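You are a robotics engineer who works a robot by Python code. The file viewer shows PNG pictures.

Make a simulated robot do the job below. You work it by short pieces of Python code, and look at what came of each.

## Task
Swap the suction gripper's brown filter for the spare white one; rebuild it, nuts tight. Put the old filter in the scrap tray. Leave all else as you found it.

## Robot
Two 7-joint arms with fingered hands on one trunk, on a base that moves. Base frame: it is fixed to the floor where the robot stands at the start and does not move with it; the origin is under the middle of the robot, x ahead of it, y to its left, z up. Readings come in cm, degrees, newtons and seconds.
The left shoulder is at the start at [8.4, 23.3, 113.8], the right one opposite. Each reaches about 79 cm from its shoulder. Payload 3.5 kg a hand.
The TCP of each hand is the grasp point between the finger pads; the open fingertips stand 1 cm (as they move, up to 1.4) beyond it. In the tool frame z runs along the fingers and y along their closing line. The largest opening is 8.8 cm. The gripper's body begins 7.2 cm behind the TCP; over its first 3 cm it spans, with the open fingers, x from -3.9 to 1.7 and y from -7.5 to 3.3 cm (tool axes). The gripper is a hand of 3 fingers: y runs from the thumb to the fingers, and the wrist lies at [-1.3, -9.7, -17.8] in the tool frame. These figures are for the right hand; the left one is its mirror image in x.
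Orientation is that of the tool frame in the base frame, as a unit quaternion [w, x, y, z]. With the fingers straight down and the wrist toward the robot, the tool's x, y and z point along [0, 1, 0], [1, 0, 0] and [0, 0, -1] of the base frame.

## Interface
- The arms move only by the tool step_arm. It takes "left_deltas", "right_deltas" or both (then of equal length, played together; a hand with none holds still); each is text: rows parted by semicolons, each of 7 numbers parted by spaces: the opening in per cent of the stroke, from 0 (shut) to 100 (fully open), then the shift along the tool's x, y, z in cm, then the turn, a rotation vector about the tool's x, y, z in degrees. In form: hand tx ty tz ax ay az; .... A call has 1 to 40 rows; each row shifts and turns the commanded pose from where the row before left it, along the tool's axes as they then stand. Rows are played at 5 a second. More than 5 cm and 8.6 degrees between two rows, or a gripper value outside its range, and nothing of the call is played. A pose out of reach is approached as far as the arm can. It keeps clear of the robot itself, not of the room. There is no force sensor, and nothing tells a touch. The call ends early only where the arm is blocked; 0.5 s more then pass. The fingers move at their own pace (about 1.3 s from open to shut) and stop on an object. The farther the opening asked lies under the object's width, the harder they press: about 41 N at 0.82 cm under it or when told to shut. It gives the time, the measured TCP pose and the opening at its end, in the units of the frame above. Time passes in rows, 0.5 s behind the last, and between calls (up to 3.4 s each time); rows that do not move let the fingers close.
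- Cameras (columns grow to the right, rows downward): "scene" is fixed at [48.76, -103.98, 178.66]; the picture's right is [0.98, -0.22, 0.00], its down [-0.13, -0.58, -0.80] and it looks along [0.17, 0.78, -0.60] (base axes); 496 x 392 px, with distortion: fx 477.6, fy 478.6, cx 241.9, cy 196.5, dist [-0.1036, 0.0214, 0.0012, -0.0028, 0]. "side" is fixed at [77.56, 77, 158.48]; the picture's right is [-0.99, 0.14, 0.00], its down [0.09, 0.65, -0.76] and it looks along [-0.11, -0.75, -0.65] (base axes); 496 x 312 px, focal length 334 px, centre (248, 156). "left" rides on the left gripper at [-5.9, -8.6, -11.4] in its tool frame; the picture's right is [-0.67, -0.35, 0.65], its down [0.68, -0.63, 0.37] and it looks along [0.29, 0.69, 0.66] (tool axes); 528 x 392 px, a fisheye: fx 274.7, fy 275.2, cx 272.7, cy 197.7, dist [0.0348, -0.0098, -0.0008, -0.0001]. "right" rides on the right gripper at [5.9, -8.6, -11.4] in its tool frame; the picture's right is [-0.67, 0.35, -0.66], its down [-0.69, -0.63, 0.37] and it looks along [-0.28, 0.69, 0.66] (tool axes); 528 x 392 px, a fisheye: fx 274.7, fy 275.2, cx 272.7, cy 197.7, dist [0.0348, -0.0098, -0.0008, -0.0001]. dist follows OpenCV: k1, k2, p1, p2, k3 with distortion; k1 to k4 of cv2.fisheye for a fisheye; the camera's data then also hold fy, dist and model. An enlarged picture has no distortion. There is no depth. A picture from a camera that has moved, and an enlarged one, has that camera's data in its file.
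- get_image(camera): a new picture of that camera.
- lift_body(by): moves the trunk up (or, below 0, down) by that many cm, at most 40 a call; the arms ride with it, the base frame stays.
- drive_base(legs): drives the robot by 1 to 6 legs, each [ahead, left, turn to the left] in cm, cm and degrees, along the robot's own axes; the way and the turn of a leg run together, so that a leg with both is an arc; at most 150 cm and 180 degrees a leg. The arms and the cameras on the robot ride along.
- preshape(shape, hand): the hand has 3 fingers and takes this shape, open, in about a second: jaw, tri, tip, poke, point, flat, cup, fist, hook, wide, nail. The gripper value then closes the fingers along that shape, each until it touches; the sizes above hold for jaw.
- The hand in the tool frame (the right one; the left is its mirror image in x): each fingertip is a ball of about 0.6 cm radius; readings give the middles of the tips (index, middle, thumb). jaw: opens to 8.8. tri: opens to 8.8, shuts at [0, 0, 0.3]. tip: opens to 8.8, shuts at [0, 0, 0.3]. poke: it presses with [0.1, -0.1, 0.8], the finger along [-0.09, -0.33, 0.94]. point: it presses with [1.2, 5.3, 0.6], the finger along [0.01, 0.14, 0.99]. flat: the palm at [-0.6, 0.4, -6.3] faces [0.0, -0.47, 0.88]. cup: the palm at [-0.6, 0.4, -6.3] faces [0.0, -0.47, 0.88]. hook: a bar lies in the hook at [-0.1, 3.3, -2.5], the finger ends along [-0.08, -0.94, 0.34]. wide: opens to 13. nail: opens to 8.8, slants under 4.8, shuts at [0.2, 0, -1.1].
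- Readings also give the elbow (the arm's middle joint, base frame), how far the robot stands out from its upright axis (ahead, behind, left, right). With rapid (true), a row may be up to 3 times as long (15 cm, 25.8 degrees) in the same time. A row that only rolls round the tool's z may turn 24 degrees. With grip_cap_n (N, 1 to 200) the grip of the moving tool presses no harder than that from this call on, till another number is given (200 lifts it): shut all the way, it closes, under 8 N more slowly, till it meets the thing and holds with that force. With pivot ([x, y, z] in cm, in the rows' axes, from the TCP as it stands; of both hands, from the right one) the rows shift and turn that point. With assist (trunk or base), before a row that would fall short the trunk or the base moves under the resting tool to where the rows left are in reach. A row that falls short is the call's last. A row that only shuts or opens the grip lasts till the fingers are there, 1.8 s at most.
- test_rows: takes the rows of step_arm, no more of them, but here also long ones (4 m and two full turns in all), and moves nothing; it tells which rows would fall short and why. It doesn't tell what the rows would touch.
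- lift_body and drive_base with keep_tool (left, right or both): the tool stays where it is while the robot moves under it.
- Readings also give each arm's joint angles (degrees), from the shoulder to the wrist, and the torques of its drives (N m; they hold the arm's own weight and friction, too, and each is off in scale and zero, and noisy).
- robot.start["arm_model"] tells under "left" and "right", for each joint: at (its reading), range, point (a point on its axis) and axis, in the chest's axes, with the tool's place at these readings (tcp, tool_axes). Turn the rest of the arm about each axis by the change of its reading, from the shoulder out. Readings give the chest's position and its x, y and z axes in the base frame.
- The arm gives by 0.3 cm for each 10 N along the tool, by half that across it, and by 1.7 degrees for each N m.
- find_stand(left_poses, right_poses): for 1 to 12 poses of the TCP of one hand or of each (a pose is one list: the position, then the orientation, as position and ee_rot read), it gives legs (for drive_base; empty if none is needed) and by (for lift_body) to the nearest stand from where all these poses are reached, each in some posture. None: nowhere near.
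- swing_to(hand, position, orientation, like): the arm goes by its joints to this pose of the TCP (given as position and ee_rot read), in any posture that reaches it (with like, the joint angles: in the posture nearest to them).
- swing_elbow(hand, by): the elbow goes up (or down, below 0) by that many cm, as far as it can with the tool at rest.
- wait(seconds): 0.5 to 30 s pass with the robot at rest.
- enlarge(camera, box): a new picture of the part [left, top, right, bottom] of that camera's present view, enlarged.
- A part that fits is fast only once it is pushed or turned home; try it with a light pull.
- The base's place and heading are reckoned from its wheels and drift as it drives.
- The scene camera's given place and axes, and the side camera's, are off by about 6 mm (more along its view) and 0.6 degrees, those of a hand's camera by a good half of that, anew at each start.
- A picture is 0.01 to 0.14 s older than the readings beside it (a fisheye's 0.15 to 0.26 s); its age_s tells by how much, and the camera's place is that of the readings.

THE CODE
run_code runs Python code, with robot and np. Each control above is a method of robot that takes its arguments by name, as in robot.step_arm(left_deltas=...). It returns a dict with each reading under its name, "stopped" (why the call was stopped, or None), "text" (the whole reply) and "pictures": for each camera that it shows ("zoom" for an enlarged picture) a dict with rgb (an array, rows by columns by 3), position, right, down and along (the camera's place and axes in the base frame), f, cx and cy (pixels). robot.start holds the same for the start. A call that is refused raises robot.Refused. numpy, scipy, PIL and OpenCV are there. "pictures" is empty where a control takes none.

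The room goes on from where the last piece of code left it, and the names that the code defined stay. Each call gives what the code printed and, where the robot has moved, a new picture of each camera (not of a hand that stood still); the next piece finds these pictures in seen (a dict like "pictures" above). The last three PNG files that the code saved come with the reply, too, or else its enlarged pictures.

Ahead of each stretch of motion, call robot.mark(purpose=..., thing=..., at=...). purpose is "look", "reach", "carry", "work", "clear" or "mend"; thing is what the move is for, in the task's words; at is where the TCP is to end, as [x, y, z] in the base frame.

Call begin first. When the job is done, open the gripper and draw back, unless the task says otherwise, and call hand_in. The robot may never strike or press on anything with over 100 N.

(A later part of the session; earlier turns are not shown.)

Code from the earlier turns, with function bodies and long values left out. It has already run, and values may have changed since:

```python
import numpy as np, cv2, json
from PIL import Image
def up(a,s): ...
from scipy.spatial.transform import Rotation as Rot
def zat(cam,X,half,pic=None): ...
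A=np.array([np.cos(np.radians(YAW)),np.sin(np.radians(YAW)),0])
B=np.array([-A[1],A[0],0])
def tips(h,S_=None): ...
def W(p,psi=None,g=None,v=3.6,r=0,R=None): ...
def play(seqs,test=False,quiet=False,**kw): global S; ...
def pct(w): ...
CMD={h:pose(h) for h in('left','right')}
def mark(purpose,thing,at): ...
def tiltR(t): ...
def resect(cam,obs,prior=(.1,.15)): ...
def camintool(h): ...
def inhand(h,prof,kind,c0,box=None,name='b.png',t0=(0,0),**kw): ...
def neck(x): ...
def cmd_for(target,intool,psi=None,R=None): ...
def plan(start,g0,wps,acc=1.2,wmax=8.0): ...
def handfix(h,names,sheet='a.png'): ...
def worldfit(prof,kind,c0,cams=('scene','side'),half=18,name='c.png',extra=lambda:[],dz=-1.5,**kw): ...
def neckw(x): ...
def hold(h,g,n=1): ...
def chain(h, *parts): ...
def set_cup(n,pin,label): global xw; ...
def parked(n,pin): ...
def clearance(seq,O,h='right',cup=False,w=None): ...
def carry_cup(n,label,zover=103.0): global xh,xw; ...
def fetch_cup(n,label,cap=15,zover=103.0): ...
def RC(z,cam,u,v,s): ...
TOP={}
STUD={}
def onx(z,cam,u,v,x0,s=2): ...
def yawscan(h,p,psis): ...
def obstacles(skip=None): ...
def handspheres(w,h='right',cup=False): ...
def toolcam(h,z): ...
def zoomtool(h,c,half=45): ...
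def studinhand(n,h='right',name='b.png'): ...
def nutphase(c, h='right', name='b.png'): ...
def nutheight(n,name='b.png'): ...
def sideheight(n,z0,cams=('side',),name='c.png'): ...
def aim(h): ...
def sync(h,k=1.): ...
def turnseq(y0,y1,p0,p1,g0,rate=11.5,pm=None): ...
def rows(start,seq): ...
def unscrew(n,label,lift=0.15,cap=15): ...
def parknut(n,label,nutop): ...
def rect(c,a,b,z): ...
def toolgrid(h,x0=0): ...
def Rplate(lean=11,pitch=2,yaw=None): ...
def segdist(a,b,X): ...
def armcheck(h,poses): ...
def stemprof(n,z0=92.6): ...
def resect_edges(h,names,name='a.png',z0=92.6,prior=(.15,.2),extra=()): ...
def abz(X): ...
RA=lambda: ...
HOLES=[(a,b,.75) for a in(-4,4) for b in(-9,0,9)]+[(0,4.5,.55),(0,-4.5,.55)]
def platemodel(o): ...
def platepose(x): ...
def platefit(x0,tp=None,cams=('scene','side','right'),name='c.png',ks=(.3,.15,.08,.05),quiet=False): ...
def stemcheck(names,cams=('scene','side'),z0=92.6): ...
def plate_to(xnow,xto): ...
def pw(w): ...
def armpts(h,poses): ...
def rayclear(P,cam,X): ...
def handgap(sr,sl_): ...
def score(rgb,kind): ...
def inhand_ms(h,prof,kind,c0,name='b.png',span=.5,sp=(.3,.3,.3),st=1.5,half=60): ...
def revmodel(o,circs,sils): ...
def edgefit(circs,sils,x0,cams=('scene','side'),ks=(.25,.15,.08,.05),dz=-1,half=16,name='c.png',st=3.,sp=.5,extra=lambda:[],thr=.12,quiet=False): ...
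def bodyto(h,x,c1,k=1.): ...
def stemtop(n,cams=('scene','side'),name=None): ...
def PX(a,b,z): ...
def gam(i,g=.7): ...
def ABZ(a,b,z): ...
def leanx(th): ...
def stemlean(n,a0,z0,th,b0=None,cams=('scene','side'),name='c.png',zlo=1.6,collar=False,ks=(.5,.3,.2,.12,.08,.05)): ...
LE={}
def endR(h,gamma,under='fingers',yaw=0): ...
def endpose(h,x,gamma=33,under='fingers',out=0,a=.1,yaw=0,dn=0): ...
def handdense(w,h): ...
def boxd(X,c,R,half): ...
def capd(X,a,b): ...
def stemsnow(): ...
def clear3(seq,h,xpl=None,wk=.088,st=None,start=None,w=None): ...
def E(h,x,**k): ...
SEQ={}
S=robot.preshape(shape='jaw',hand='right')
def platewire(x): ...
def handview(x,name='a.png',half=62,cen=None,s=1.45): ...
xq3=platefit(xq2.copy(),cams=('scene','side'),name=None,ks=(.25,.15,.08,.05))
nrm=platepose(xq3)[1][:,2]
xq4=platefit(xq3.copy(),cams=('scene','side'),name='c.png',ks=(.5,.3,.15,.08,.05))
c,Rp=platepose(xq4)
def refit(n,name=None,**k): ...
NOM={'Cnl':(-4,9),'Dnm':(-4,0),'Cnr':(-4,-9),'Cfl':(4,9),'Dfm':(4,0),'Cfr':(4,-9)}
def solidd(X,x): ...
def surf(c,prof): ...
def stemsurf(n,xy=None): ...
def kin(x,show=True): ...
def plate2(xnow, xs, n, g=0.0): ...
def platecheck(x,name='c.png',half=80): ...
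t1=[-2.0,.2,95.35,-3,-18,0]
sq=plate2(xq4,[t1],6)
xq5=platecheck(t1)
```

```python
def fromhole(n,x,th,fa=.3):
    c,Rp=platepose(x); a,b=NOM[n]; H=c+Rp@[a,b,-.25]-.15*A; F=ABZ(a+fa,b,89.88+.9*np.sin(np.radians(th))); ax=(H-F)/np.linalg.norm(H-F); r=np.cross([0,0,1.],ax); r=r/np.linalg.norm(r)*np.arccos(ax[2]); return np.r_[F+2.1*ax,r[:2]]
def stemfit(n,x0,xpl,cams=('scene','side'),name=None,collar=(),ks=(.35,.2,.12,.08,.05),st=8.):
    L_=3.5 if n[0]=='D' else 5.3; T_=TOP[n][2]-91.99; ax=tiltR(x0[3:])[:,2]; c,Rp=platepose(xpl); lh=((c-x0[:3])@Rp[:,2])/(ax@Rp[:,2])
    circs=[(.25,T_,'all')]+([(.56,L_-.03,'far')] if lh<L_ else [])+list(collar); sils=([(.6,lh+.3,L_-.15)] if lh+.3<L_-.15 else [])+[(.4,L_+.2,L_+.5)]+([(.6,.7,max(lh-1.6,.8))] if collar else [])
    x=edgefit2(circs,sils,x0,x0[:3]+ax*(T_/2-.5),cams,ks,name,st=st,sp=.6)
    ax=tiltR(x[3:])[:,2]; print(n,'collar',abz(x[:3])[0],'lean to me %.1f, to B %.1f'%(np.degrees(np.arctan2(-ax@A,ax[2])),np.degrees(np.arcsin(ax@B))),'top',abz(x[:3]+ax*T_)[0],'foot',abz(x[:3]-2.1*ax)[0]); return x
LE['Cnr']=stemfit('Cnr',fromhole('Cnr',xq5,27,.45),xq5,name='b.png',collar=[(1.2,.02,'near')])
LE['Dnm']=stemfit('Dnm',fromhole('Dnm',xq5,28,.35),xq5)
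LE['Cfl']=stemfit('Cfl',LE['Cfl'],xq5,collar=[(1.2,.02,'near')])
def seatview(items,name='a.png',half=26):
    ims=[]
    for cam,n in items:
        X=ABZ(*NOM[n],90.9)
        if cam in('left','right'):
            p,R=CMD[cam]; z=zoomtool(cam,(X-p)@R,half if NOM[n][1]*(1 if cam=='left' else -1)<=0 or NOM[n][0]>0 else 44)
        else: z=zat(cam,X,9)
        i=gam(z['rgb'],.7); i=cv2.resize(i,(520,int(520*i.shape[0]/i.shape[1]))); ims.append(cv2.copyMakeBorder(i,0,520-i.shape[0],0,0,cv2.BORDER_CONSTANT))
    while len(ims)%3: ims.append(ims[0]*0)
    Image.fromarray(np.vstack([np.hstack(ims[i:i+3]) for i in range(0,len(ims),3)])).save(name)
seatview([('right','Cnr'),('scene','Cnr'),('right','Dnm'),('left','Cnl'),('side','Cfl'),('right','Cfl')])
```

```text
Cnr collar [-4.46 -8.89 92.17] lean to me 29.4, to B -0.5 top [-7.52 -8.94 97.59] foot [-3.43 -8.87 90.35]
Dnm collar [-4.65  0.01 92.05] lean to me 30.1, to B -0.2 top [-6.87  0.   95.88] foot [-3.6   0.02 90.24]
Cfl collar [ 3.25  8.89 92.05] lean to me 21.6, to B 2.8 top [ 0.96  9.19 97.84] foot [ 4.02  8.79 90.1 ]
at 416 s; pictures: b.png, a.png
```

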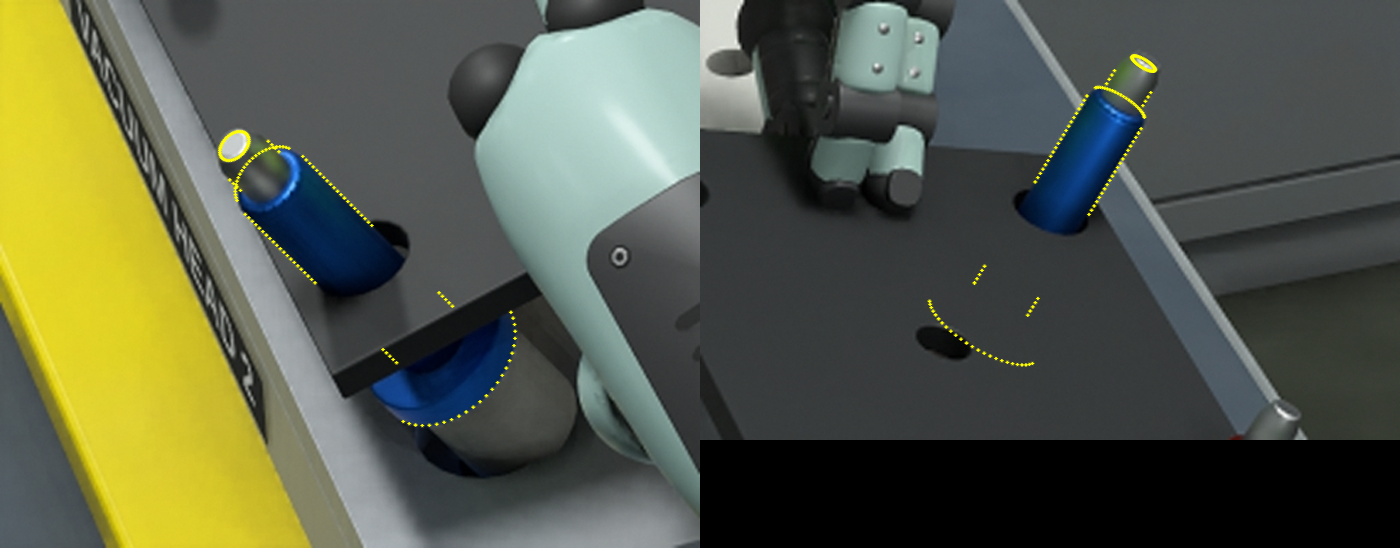

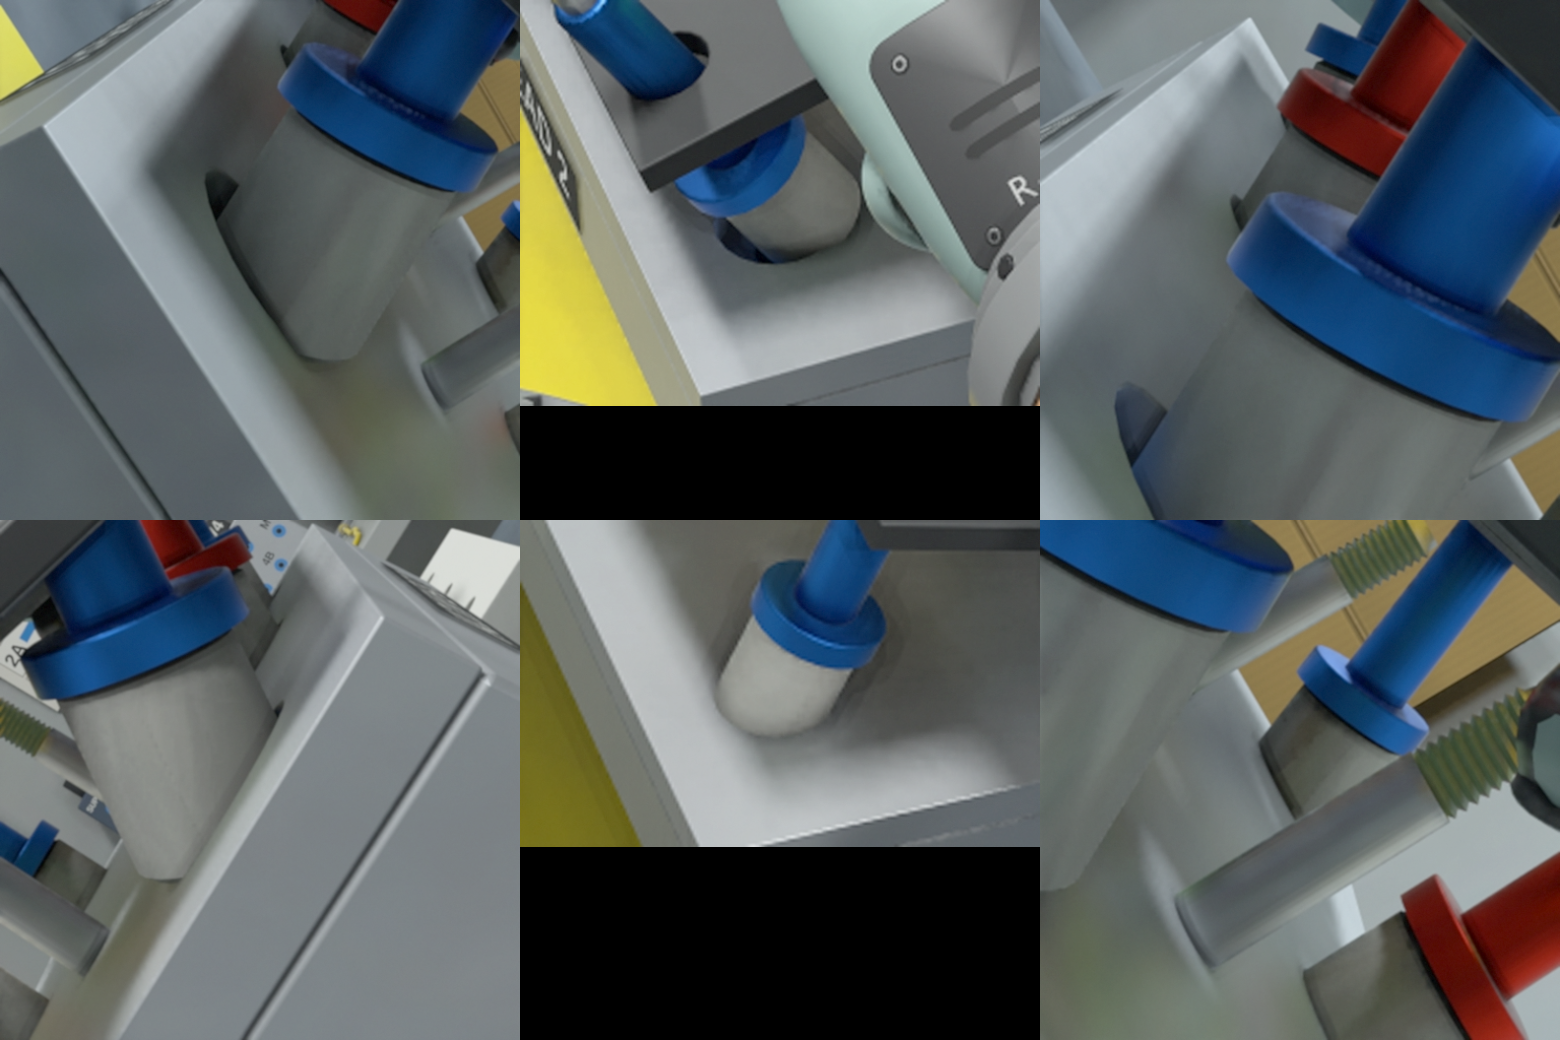

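```python
def filterpts(ch=.08,L_=2.1):
    th=np.linspace(0,np.pi,61); prof=[(1-ch,0),(1-ch/2,ch/2),(1,ch)]+[(1,z) for z in np.arange(ch+.04,L_,.04)]+[(r,0) for r in np.arange(.55,1-ch,.04)]
    return np.vstack([np.c_[r*np.cos(th),r*np.sin(th),np.full(len(th),z)] for r,z in prof])
FP=filterpts()
def pen(foot,th,floor=89.88,Rs=1.08):
    c_,s_=np.cos(th),np.sin(th); x=foot[0]+FP[:,0]*c_-FP[:,2]*s_; z=foot[1]+FP[:,0]*s_+FP[:,2]*c_; r=np.hypot(x+4,FP[:,1])
    return max((floor-z).max(),np.minimum(r-Rs,90.6-z).max())
def lowest(H,th):
    ax=np.array([-np.sin(th),np.cos(th)]); l=np.arange(2.0,8,.01); best=None
    lo=(H[1]-91.6)/ax[1]
    for d in np.arange(lo,lo+2.2,.02):
        if pen(H-ax*d,th)>0.004: break
        best=d
    return None if best is None else (H-ax*best,best)
def landscape(H,lc=3.3):
    out=[]
    for t in np.arange(-4,44,2.):
        r=lowest(np.array(H),np.radians(t))
        if r is None: continue
        F,l=r
        if -4.3<F[0]<-2.9: out.append('%d:(%.2f,%.2f) E%.2f'%(t,F[0],F[1],F[1]+lc*np.cos(np.radians(t))-93))
    print(H,'  '.join(out))
for H in [(-5.87,93.0),(-5.7,94.35),(-5.65,95.0),(-5.65,96.2),(-5.2,95),(-4.8,95),(-4.4,95),(-4.0,95)]: landscape(H)
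```

```text
(-5.87, 93.0) 42:(-3.62,90.50) E-0.05
(-5.7, 94.35) 24:(-4.18,90.94) E0.96  26:(-3.75,90.36) E0.33  28:(-3.63,90.45) E0.37  30:(-3.50,90.54) E0.40  32:(-3.38,90.63) E0.43  34:(-3.24,90.70) E0.44  36:(-3.10,90.77) E0.44  38:(-2.97,90.86) E0.46
(-5.65, 95.0) 20:(-4.15,90.87) E0.97  22:(-3.77,90.36) E0.42  24:(-3.63,90.47) E0.48  26:(-3.48,90.56) E0.52  28:(-3.34,90.65) E0.56  30:(-3.18,90.72) E0.57  32:(-3.02,90.79) E0.58
(-5.65, 96.2) 16:(-3.91,90.14) E0.31  18:(-3.77,90.40) E0.54  20:(-3.59,90.53) E0.63  22:(-3.39,90.60) E0.66  24:(-3.20,90.69) E0.70  26:(-2.99,90.76) E0.72
(-5.2, 95) 14:(-4.15,90.80) E1.01  16:(-3.85,90.29) E0.46  18:(-3.72,90.46) E0.60  20:(-3.58,90.55) E0.65  22:(-3.42,90.60) E0.66  24:(-3.27,90.67) E0.68  26:(-3.11,90.72) E0.69  28:(-2.96,90.79) E0.70
(-4.8, 95) 8:(-4.20,90.73) E1.00  10:(-3.93,90.04) E0.29  12:(-3.82,90.41) E0.63  14:(-3.68,90.51) E0.72  16:(-3.53,90.56) E0.73  18:(-3.37,90.61) E0.75  20:(-3.22,90.66) E0.76  22:(-3.07,90.71) E0.77  24:(-2.91,90.76) E0.77
(-4.4, 95) 2:(-4.25,90.64) E0.94  4:(-4.09,90.60) E0.89  6:(-3.90,90.27) E0.55  8:(-3.77,90.51) E0.78  10:(-3.62,90.56) E0.81  12:(-3.47,90.60) E0.83  14:(-3.31,90.63) E0.83  16:(-3.15,90.66) E0.83  18:(-3.00,90.71) E0.84
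(-4.0, 95) -2:(-4.16,90.54) E0.84  0:(-4.00,89.88) E0.18  2:(-3.84,90.54) E0.84  4:(-3.69,90.58) E0.87  6:(-3.54,90.59) E0.87  8:(-3.38,90.61) E0.88  10:(-3.23,90.63) E0.88  12:(-3.08,90.66) E0.89  14:(-2.92,90.69) E0.89
at 416 s; pictures: none, as the robot has not moved
```

```python
t2=np.array([-1.97,.1,95.1,-.8,-8,0]); kin(t2); J=np.array([-1.95,.05,95.25,0,.5,0]); kin(J)
sq=plate2(xq5,[t2],8); play(sq,test=True); play(sq,quiet=True)
xq6=platecheck(t2)
LE['Cnr']=stemfit('Cnr',fromhole('Cnr',xq6,29,.3),xq6,collar=[(1.2,.02,'near')])
LE['Dnm']=stemfit('Dnm',fromhole('Dnm',xq6,29,.3),xq6)
LE['Cfl']=stemfit('Cfl',fromhole('Cfl',xq6,23,.05),xq6,collar=[(1.2,.02,'near')])
seatview([('right','Cnr'),('scene','Cnr'),('right','Dnm'),('left','Cnl'),('side','Cfl'),('left','Dnm')],name='b.png')
```

```text
[-1.97  0.1  95.1  -0.8  -8.    0.  ] {'Cnl': (27, 1, np.float64(4.4), 19), 'Dnm': (27, 1, np.float64(4.5), 19), 'Cnr': (26, 1, np.float64(4.6), 18), 'Cfl': (21, 1, np.float64(5.5), 13)} {'Cfr': 0.15, 'Dfm': 0.15, 'stud': 0.2}
[-1.95  0.05 95.25  0.    0.5   0.  ] {'Cnl': (23, 1, np.float64(5.2), 23), 'Dnm': (23, 1, np.float64(5.2), 23), 'Cnr': (23, 1, np.float64(5.2), 23), 'Cfl': (23, 1, np.float64(5.1), 23)} {'Cfr': 0.13, 'Dfm': 0.15, 'stud': 0.16}
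8 rows: every row is in reach
left fingertips at the last pose, as now bent (base frame): [[58.0, 4.6, 95.3], [59.5, 4.7, 95.7], [58.6, 5.7, 93.9]]
right fingertips at the last pose, as now bent (base frame): [[61.0, -13.2, 95.4], [62.1, -13.1, 95.9], [61.7, -14.2, 94.1]]
plate A,B,z [-2.029  0.131 95.072] turns [-1.13 -8.13 -0.62] inliers 580 1006
[-2.03  0.13 95.07 -1.13 -8.13 -0.62] {'Cnl': (27, 2, np.float64(4.3), 19), 'Dnm': (28, 2, np.float64(4.5), 20), 'Cnr': (28, 2, np.float64(4.7), 20), 'Cfl': (21, 1, np.float64(5.4), 13)} {'Cfr': 0.31, 'Dfm': 0.21, 'stud': 0.15}
left [array([-0.73,  8.96,  0.38]), array([0.81, 8.85, 0.57]), array([-0.15, 10.06, -1.02])] aim-cmd [-0.04 -0.07 -0.08] [12.81, 3.47, 4.09, 4.07, 0.45, 0.41, -0.03]
right [array([-0.67, -9.12,  0.54]), array([ 0.99, -9.08,  0.6 ]), array([  0.03, -10.09,  -0.98])] aim-cmd [ 0.    0.07 -0.08] [10.24, 4.63, 4.26, 0.29, 0.48, -0.23, 0.2]
Cnr collar [-4.83 -8.88 92.05] lean to me 28.0, to B -0.3 top [-7.74 -8.91 97.53] foot [-3.84 -8.87 90.19]
Dnm collar [-4.78  0.09 92.05] lean to me 27.9, to B -0.7 top [-6.86  0.03 95.96] foot [-3.8   0.12 90.2 ]
Cfl collar [ 3.24  8.88 92.05] lean to me 21.6, to B 1.9 top [ 0.94  9.08 97.84] foot [ 4.01  8.81 90.1 ]
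at 420 s; pictures: scene, right, left, side, c.png, a.png, b.png
```

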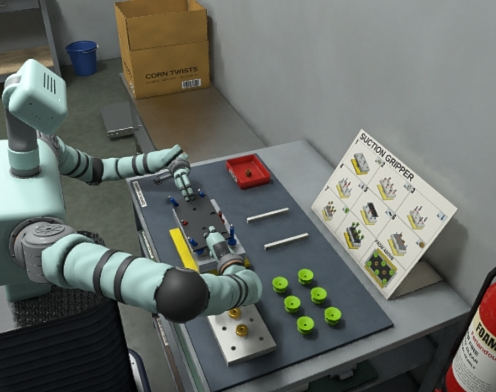

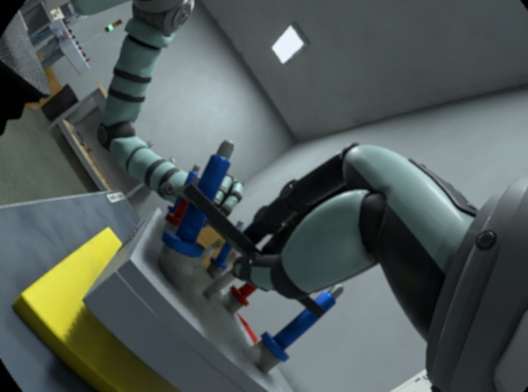

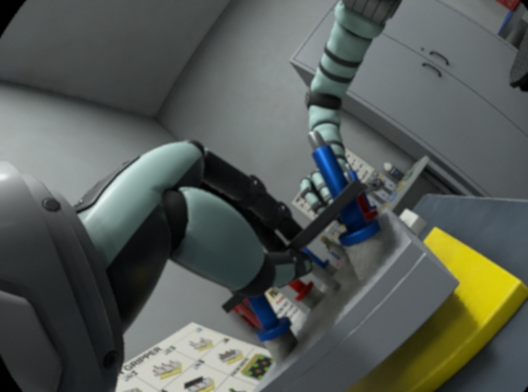

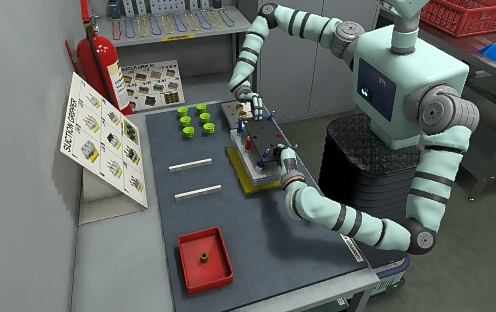

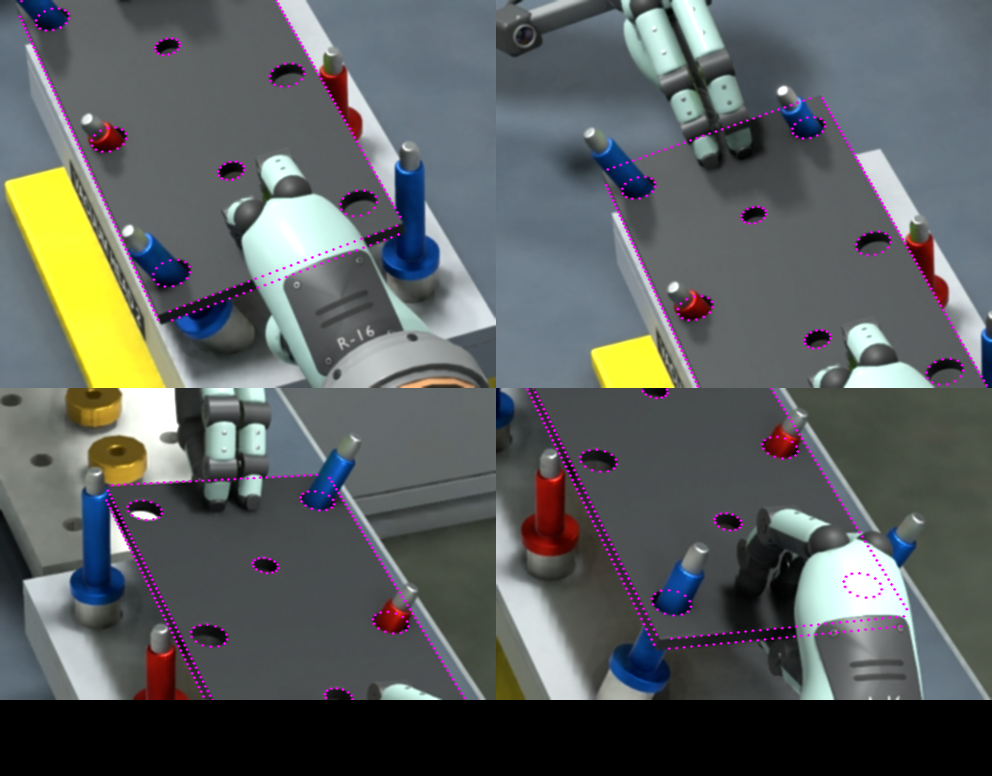

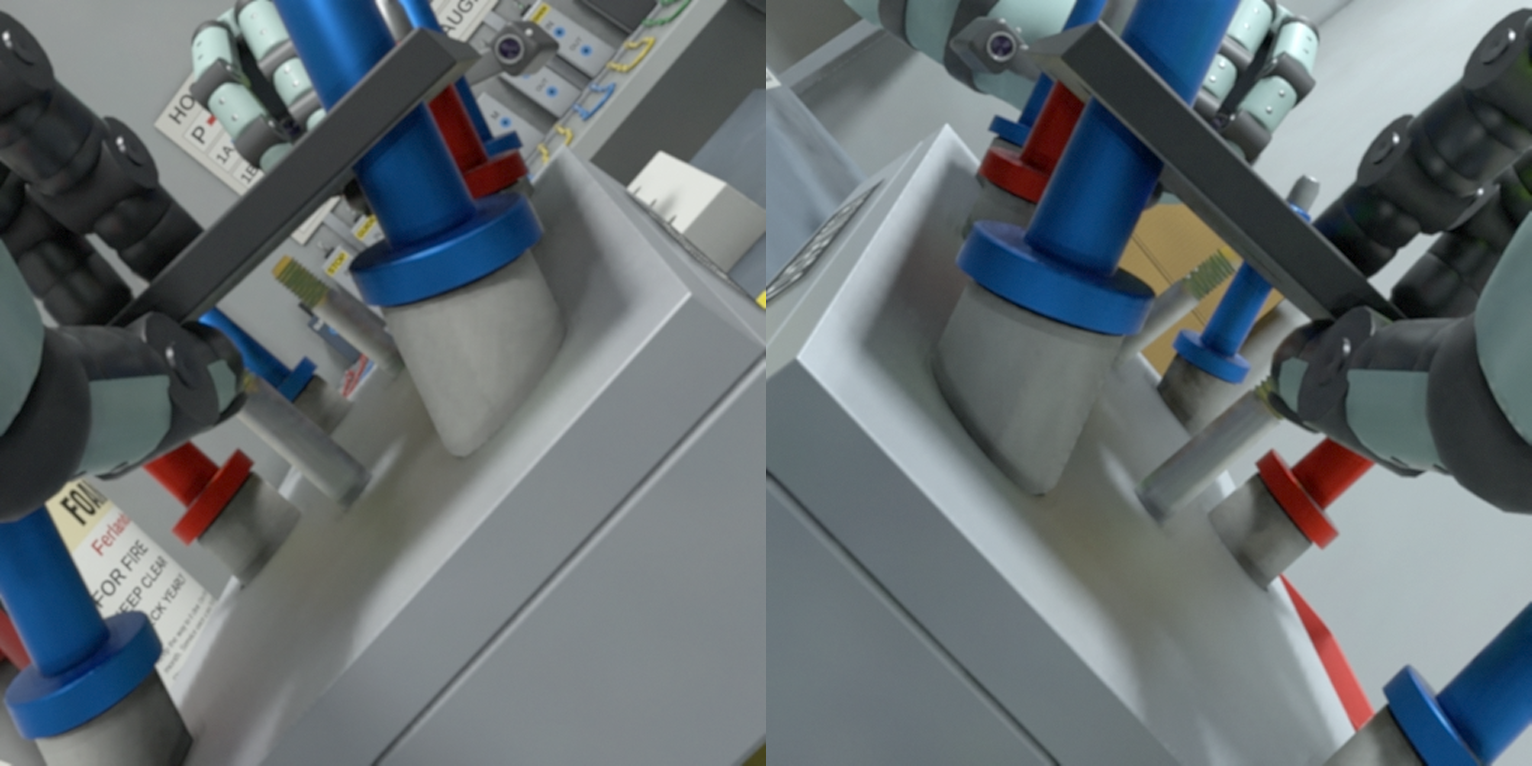

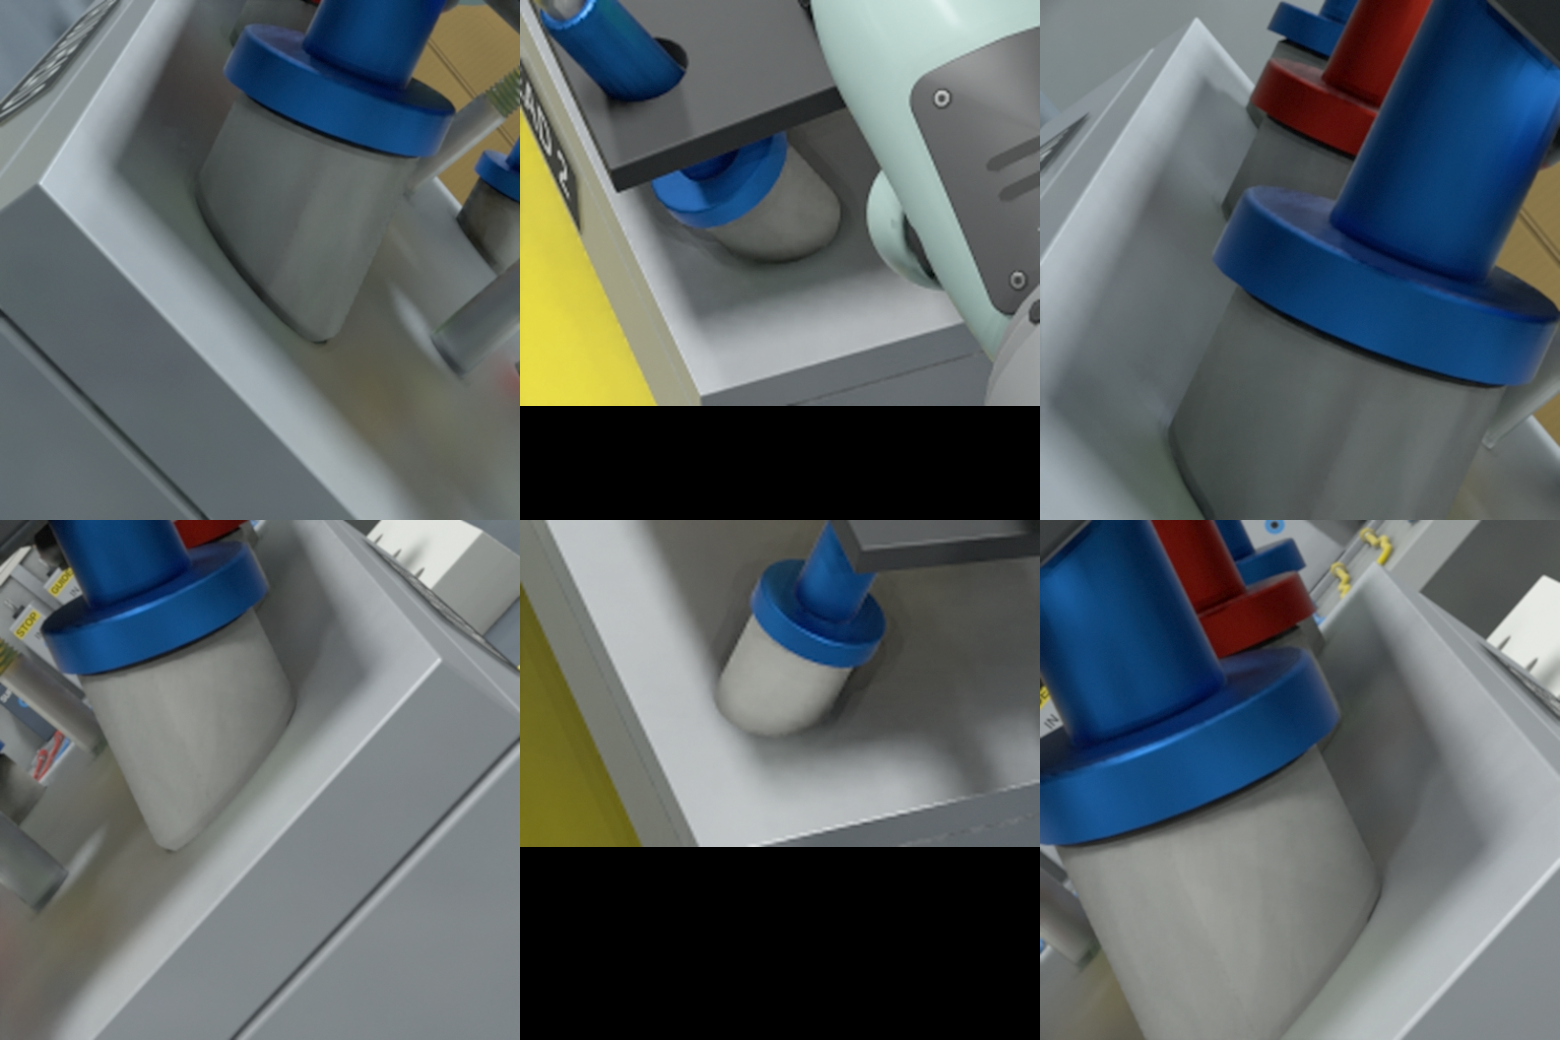

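```python
J=np.array([-1.82,.05,95.17,0,0,0]); kin(J)
sq=plate2(xq6,[[-1.94,.09,95.11,-.5,-4,-.3],J],8); play(sq,test=True); play(sq,quiet=True)
xq7=platecheck(J)
LE['Cnr']=stemfit('Cnr',fromhole('Cnr',xq7,21,.05),xq7,collar=[(1.2,.02,'near')])
LE['Dnm']=stemfit('Dnm',fromhole('Dnm',xq7,21,.05),xq7)
LE['Cfl']=stemfit('Cfl',fromhole('Cfl',xq7,20,.0),xq7,collar=[(1.2,.02,'near')])
seatview([('right','Cnr'),('scene','Cnr'),('right','Dnm'),('left','Cnl'),('side','Cfl'),('left','Dnm')],name='b.png')
```

```text
[-1.82  0.05 95.17  0.    0.    0.  ] {'Cnl': (21, 1, np.float64(5.1), 21), 'Dnm': (21, 1, np.float64(5.1), 21), 'Cnr': (21, 1, np.float64(5.1), 21), 'Cfl': (21, 1, np.float64(5.1), 21)} {'Cfr': 0.0, 'Dfm': 0.02, 'stud': 0.1}
8 rows: every row is in reach
left fingertips at the last pose, as now bent (base frame): [[58.2, 4.5, 95.6], [59.7, 4.6, 95.8], [58.5, 5.7, 94.2]]
right fingertips at the last pose, as now bent (base frame): [[61.1, -13.3, 95.6], [62.7, -13.0, 95.7], [61.9, -14.1, 94.1]]
plate A,B,z [-1.732  0.04  95.19 ] turns [-0.41 -1.01  0.06] inliers 530 1114
[-1.73  0.04 95.19 -0.41 -1.01  0.06] {'Cnl': (21, 0, np.float64(4.9), 20), 'Dnm': (20, 0, np.float64(5.0), 19), 'Cnr': (20, 0, np.float64(5.0), 19), 'Cfl': (20, 0, np.float64(5.1), 19)} {'Cfr': -0.1, 'Dfm': -0.08, 'stud': 0.11}
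left [array([-0.54,  8.9 ,  0.4 ]), array([0.94, 8.72, 0.42]), array([ 0.03,  9.87, -1.08])] aim-cmd [-0.01 -0.05 -0.16] [11.41, 2.86, 3.99, 3.48, 0.46, 0.1, -0.02]
right [array([-0.42, -9.12,  0.39]), array([ 0.95, -9.1 ,  0.59]), array([ -0.04, -10.14,  -1.08])] aim-cmd [-0.03  0.01 -0.08] [11.17, 4.71, 4.4, -0.09, 0.6, -0.13, 0.18]
Cnr collar [-4.65 -8.91 92.06] lean to me 20.2, to B -0.6 top [-6.79 -8.98 97.89] foot [-3.92 -8.89 90.09]
Dnm collar [-4.84  0.03 92.02] lean to me 19.1, to B -0.4 top [-6.28 -0.   96.2 ] foot [-4.15  0.04 90.03]
Cfl collar [ 3.32  8.96 92.13] lean to me 20.1, to B -0.2 top [ 1.18  8.94 97.99] foot [ 4.04  8.97 90.16]
at 427 s; pictures: scene, right, left, side, c.png, a.png, b.png
```

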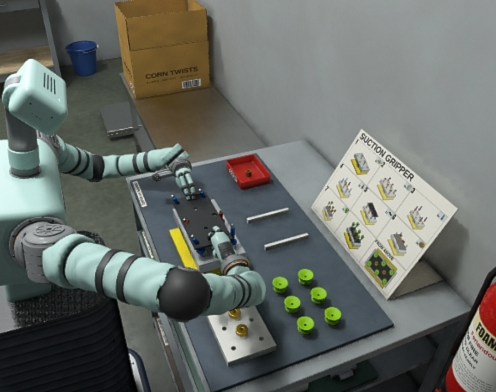

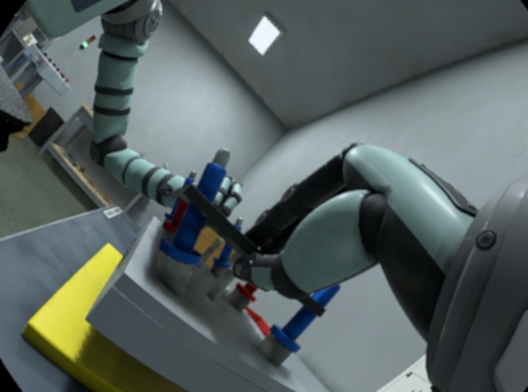

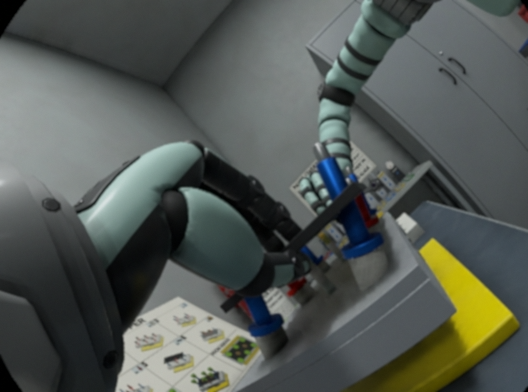

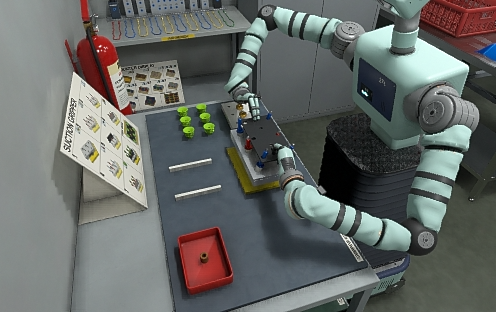

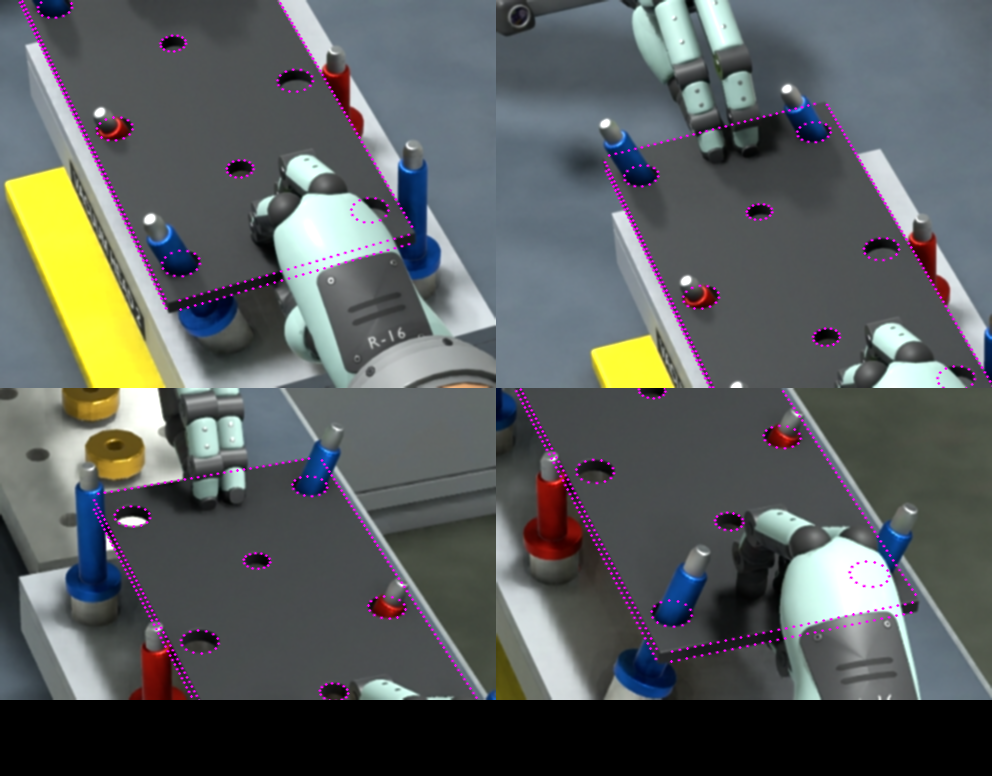

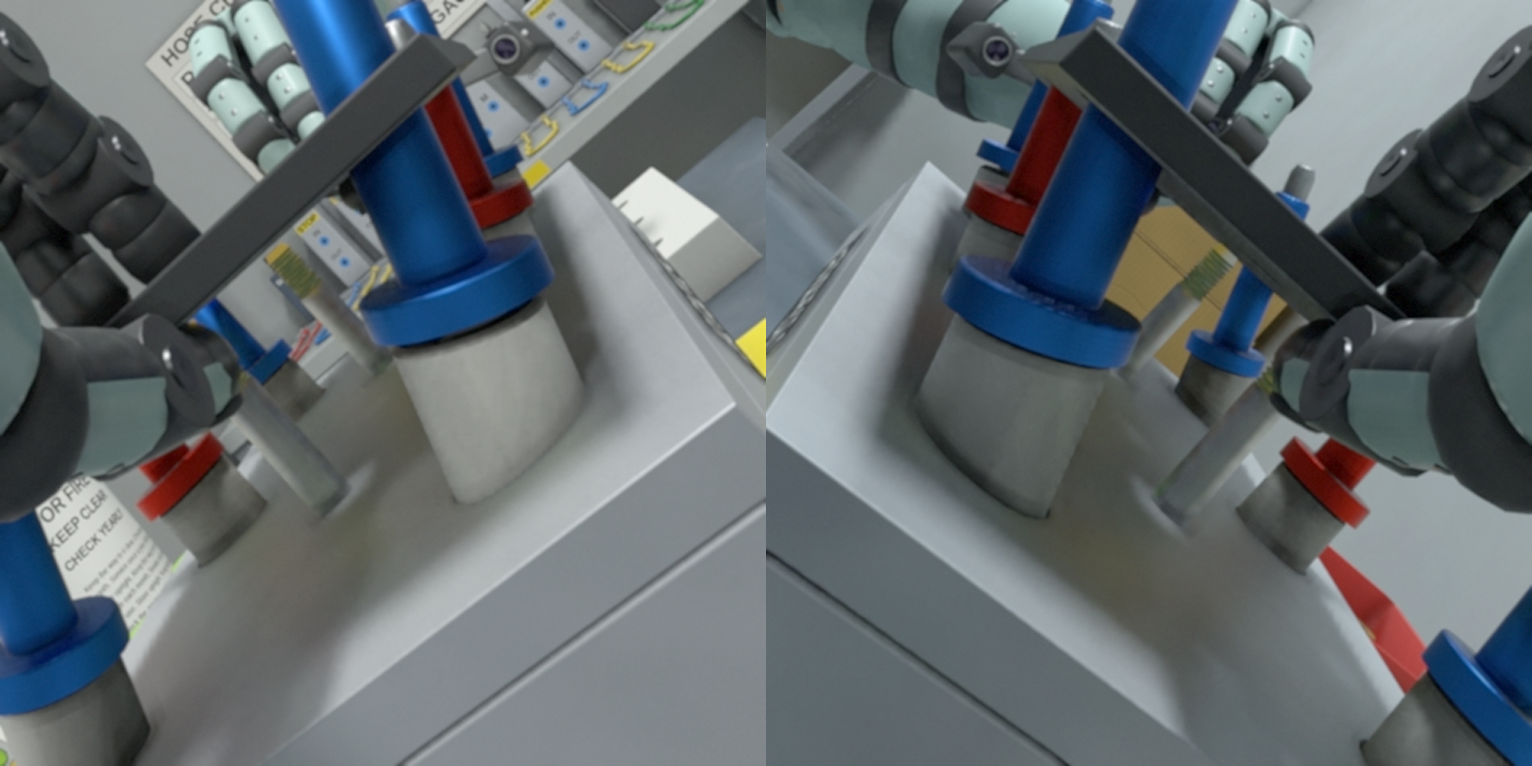

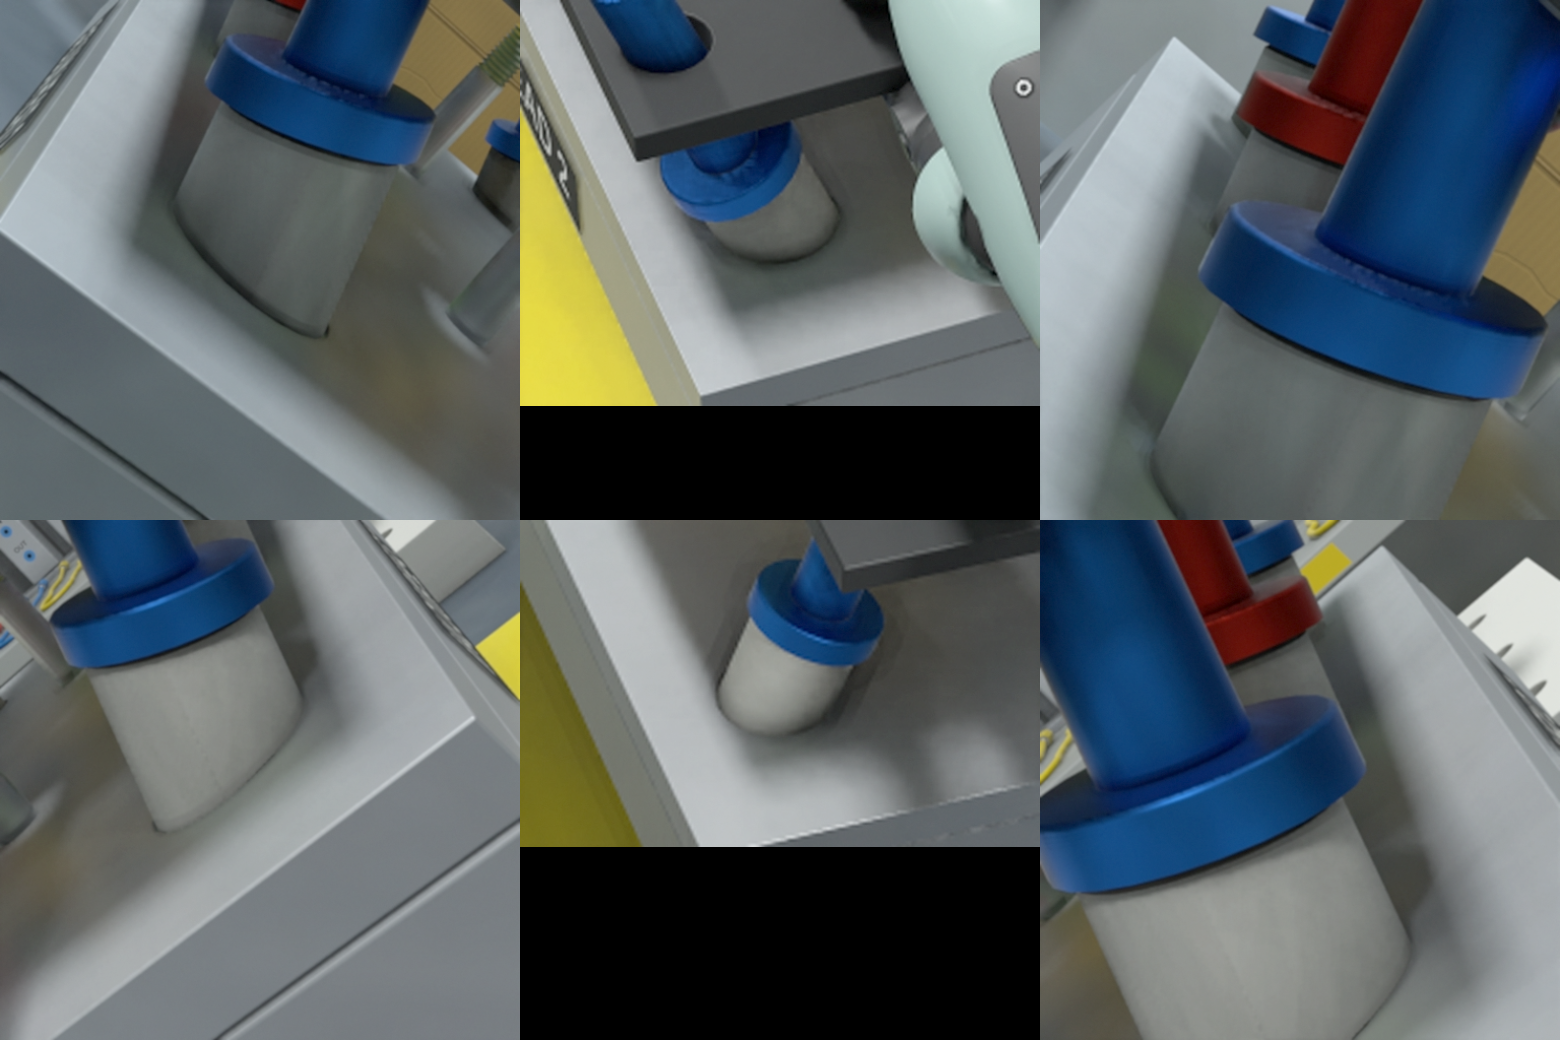

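```python
P1=np.array([-1.65,.05,96.5,-7.5,-16.5,-1.]); Pm=np.array([-1.76,.05,95.85,-2.5,-9,-.7])
for x in(Pm,P1): kin(x)
sq=plate2(xq7,[Pm,P1],12); play(sq,test=True); play(sq,quiet=True)
xq8=platecheck(P1)
LE['Cnr']=stemfit('Cnr',fromhole('Cnr',xq8,15,.0),xq8,collar=[(1.2,.02,'near')])
LE['Cfl']=stemfit('Cfl',fromhole('Cfl',xq8,14,.0),xq8,collar=[(1.2,.02,'near')])
seatview([('right','Cnr'),('scene','Cnr'),('right','Dnm'),('left','Cnl'),('side','Cfl'),('left','Dnm')],name='b.png')
```

```text
[-1.76  0.05 95.85 -2.5  -9.   -0.7 ] {'Cnl': (19, 1, np.float64(4.7), 10), 'Dnm': (19, 1, np.float64(5.1), 10), 'Cnr': (19, 1, np.float64(5.5), 10), 'Cfl': (16, 0, np.float64(5.9), 7)} {'Cfr': 0.08, 'Dfm': 0.14, 'stud': 0.8}
[ -1.65   0.05  96.5   -7.5  -16.5   -1.  ] {'Cnl': (16, -1, np.float64(4.0), 9), 'Dnm': (16, 0, np.float64(5.2), 7), 'Cnr': (16, 1, np.float64(6.4), 7), 'Cfl': (13, 0, np.float64(6.3), 9)} {'Cfr': 0.71, 'Dfm': 1.08, 'stud': 1.13}
12 rows: every row is in reach
left fingertips at the last pose, as now bent (base frame): [[58.6, 4.5, 95.8], [59.9, 4.7, 96.3], [59.4, 5.6, 94.4]]
right fingertips at the last pose, as now bent (base frame): [[60.9, -13.1, 97.8], [62.1, -12.9, 98.3], [61.9, -14.2, 96.7]]
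plate A,B,z [-1.636  0.009 96.515] turns [ -6.98 -13.56  -0.96] inliers 534 1008
[ -1.64   0.01  96.51  -6.98 -13.56  -0.96] {'Cnl': (16, -1, np.float64(4.3), 8), 'Dnm': (16, 0, np.float64(5.4), 7), 'Cnr': (16, 0, np.float64(6.5), 7), 'Cfl': (13, -1, np.float64(6.2), 8)} {'Cfr': 0.47, 'Dfm': 0.83, 'stud': 1.14}
left [array([-0.53,  8.91,  0.33]), array([0.88, 8.8 , 0.51]), array([-0.02,  9.91, -1.07])] aim-cmd [-0.03 -0.11 -0.13] [12.34, 2.26, 3.75, 4.11, 0.57, 0.43, -0.07]
right [array([-0.59, -9.05,  0.38]), array([ 0.97, -9.07,  0.67]), array([  0.06, -10.13,  -1.03])] aim-cmd [-0.06 -0.   -0.07] [10.18, 2.37, 4.6, -0.14, 0.47, -0.22, 0.11]
Cnr collar [-4.52 -8.93 92.07] lean to me 17.5, to B -0.6 top [-6.38 -8.99 97.99] foot [-3.89 -8.91 90.06]
Cfl collar [ 3.51  8.96 92.11] lean to me 15.1, to B -0.1 top [ 1.9   8.95 98.13] foot [ 4.06  8.97 90.08]
at 430 s; pictures: scene, right, left, side, c.png, a.png, b.png
```

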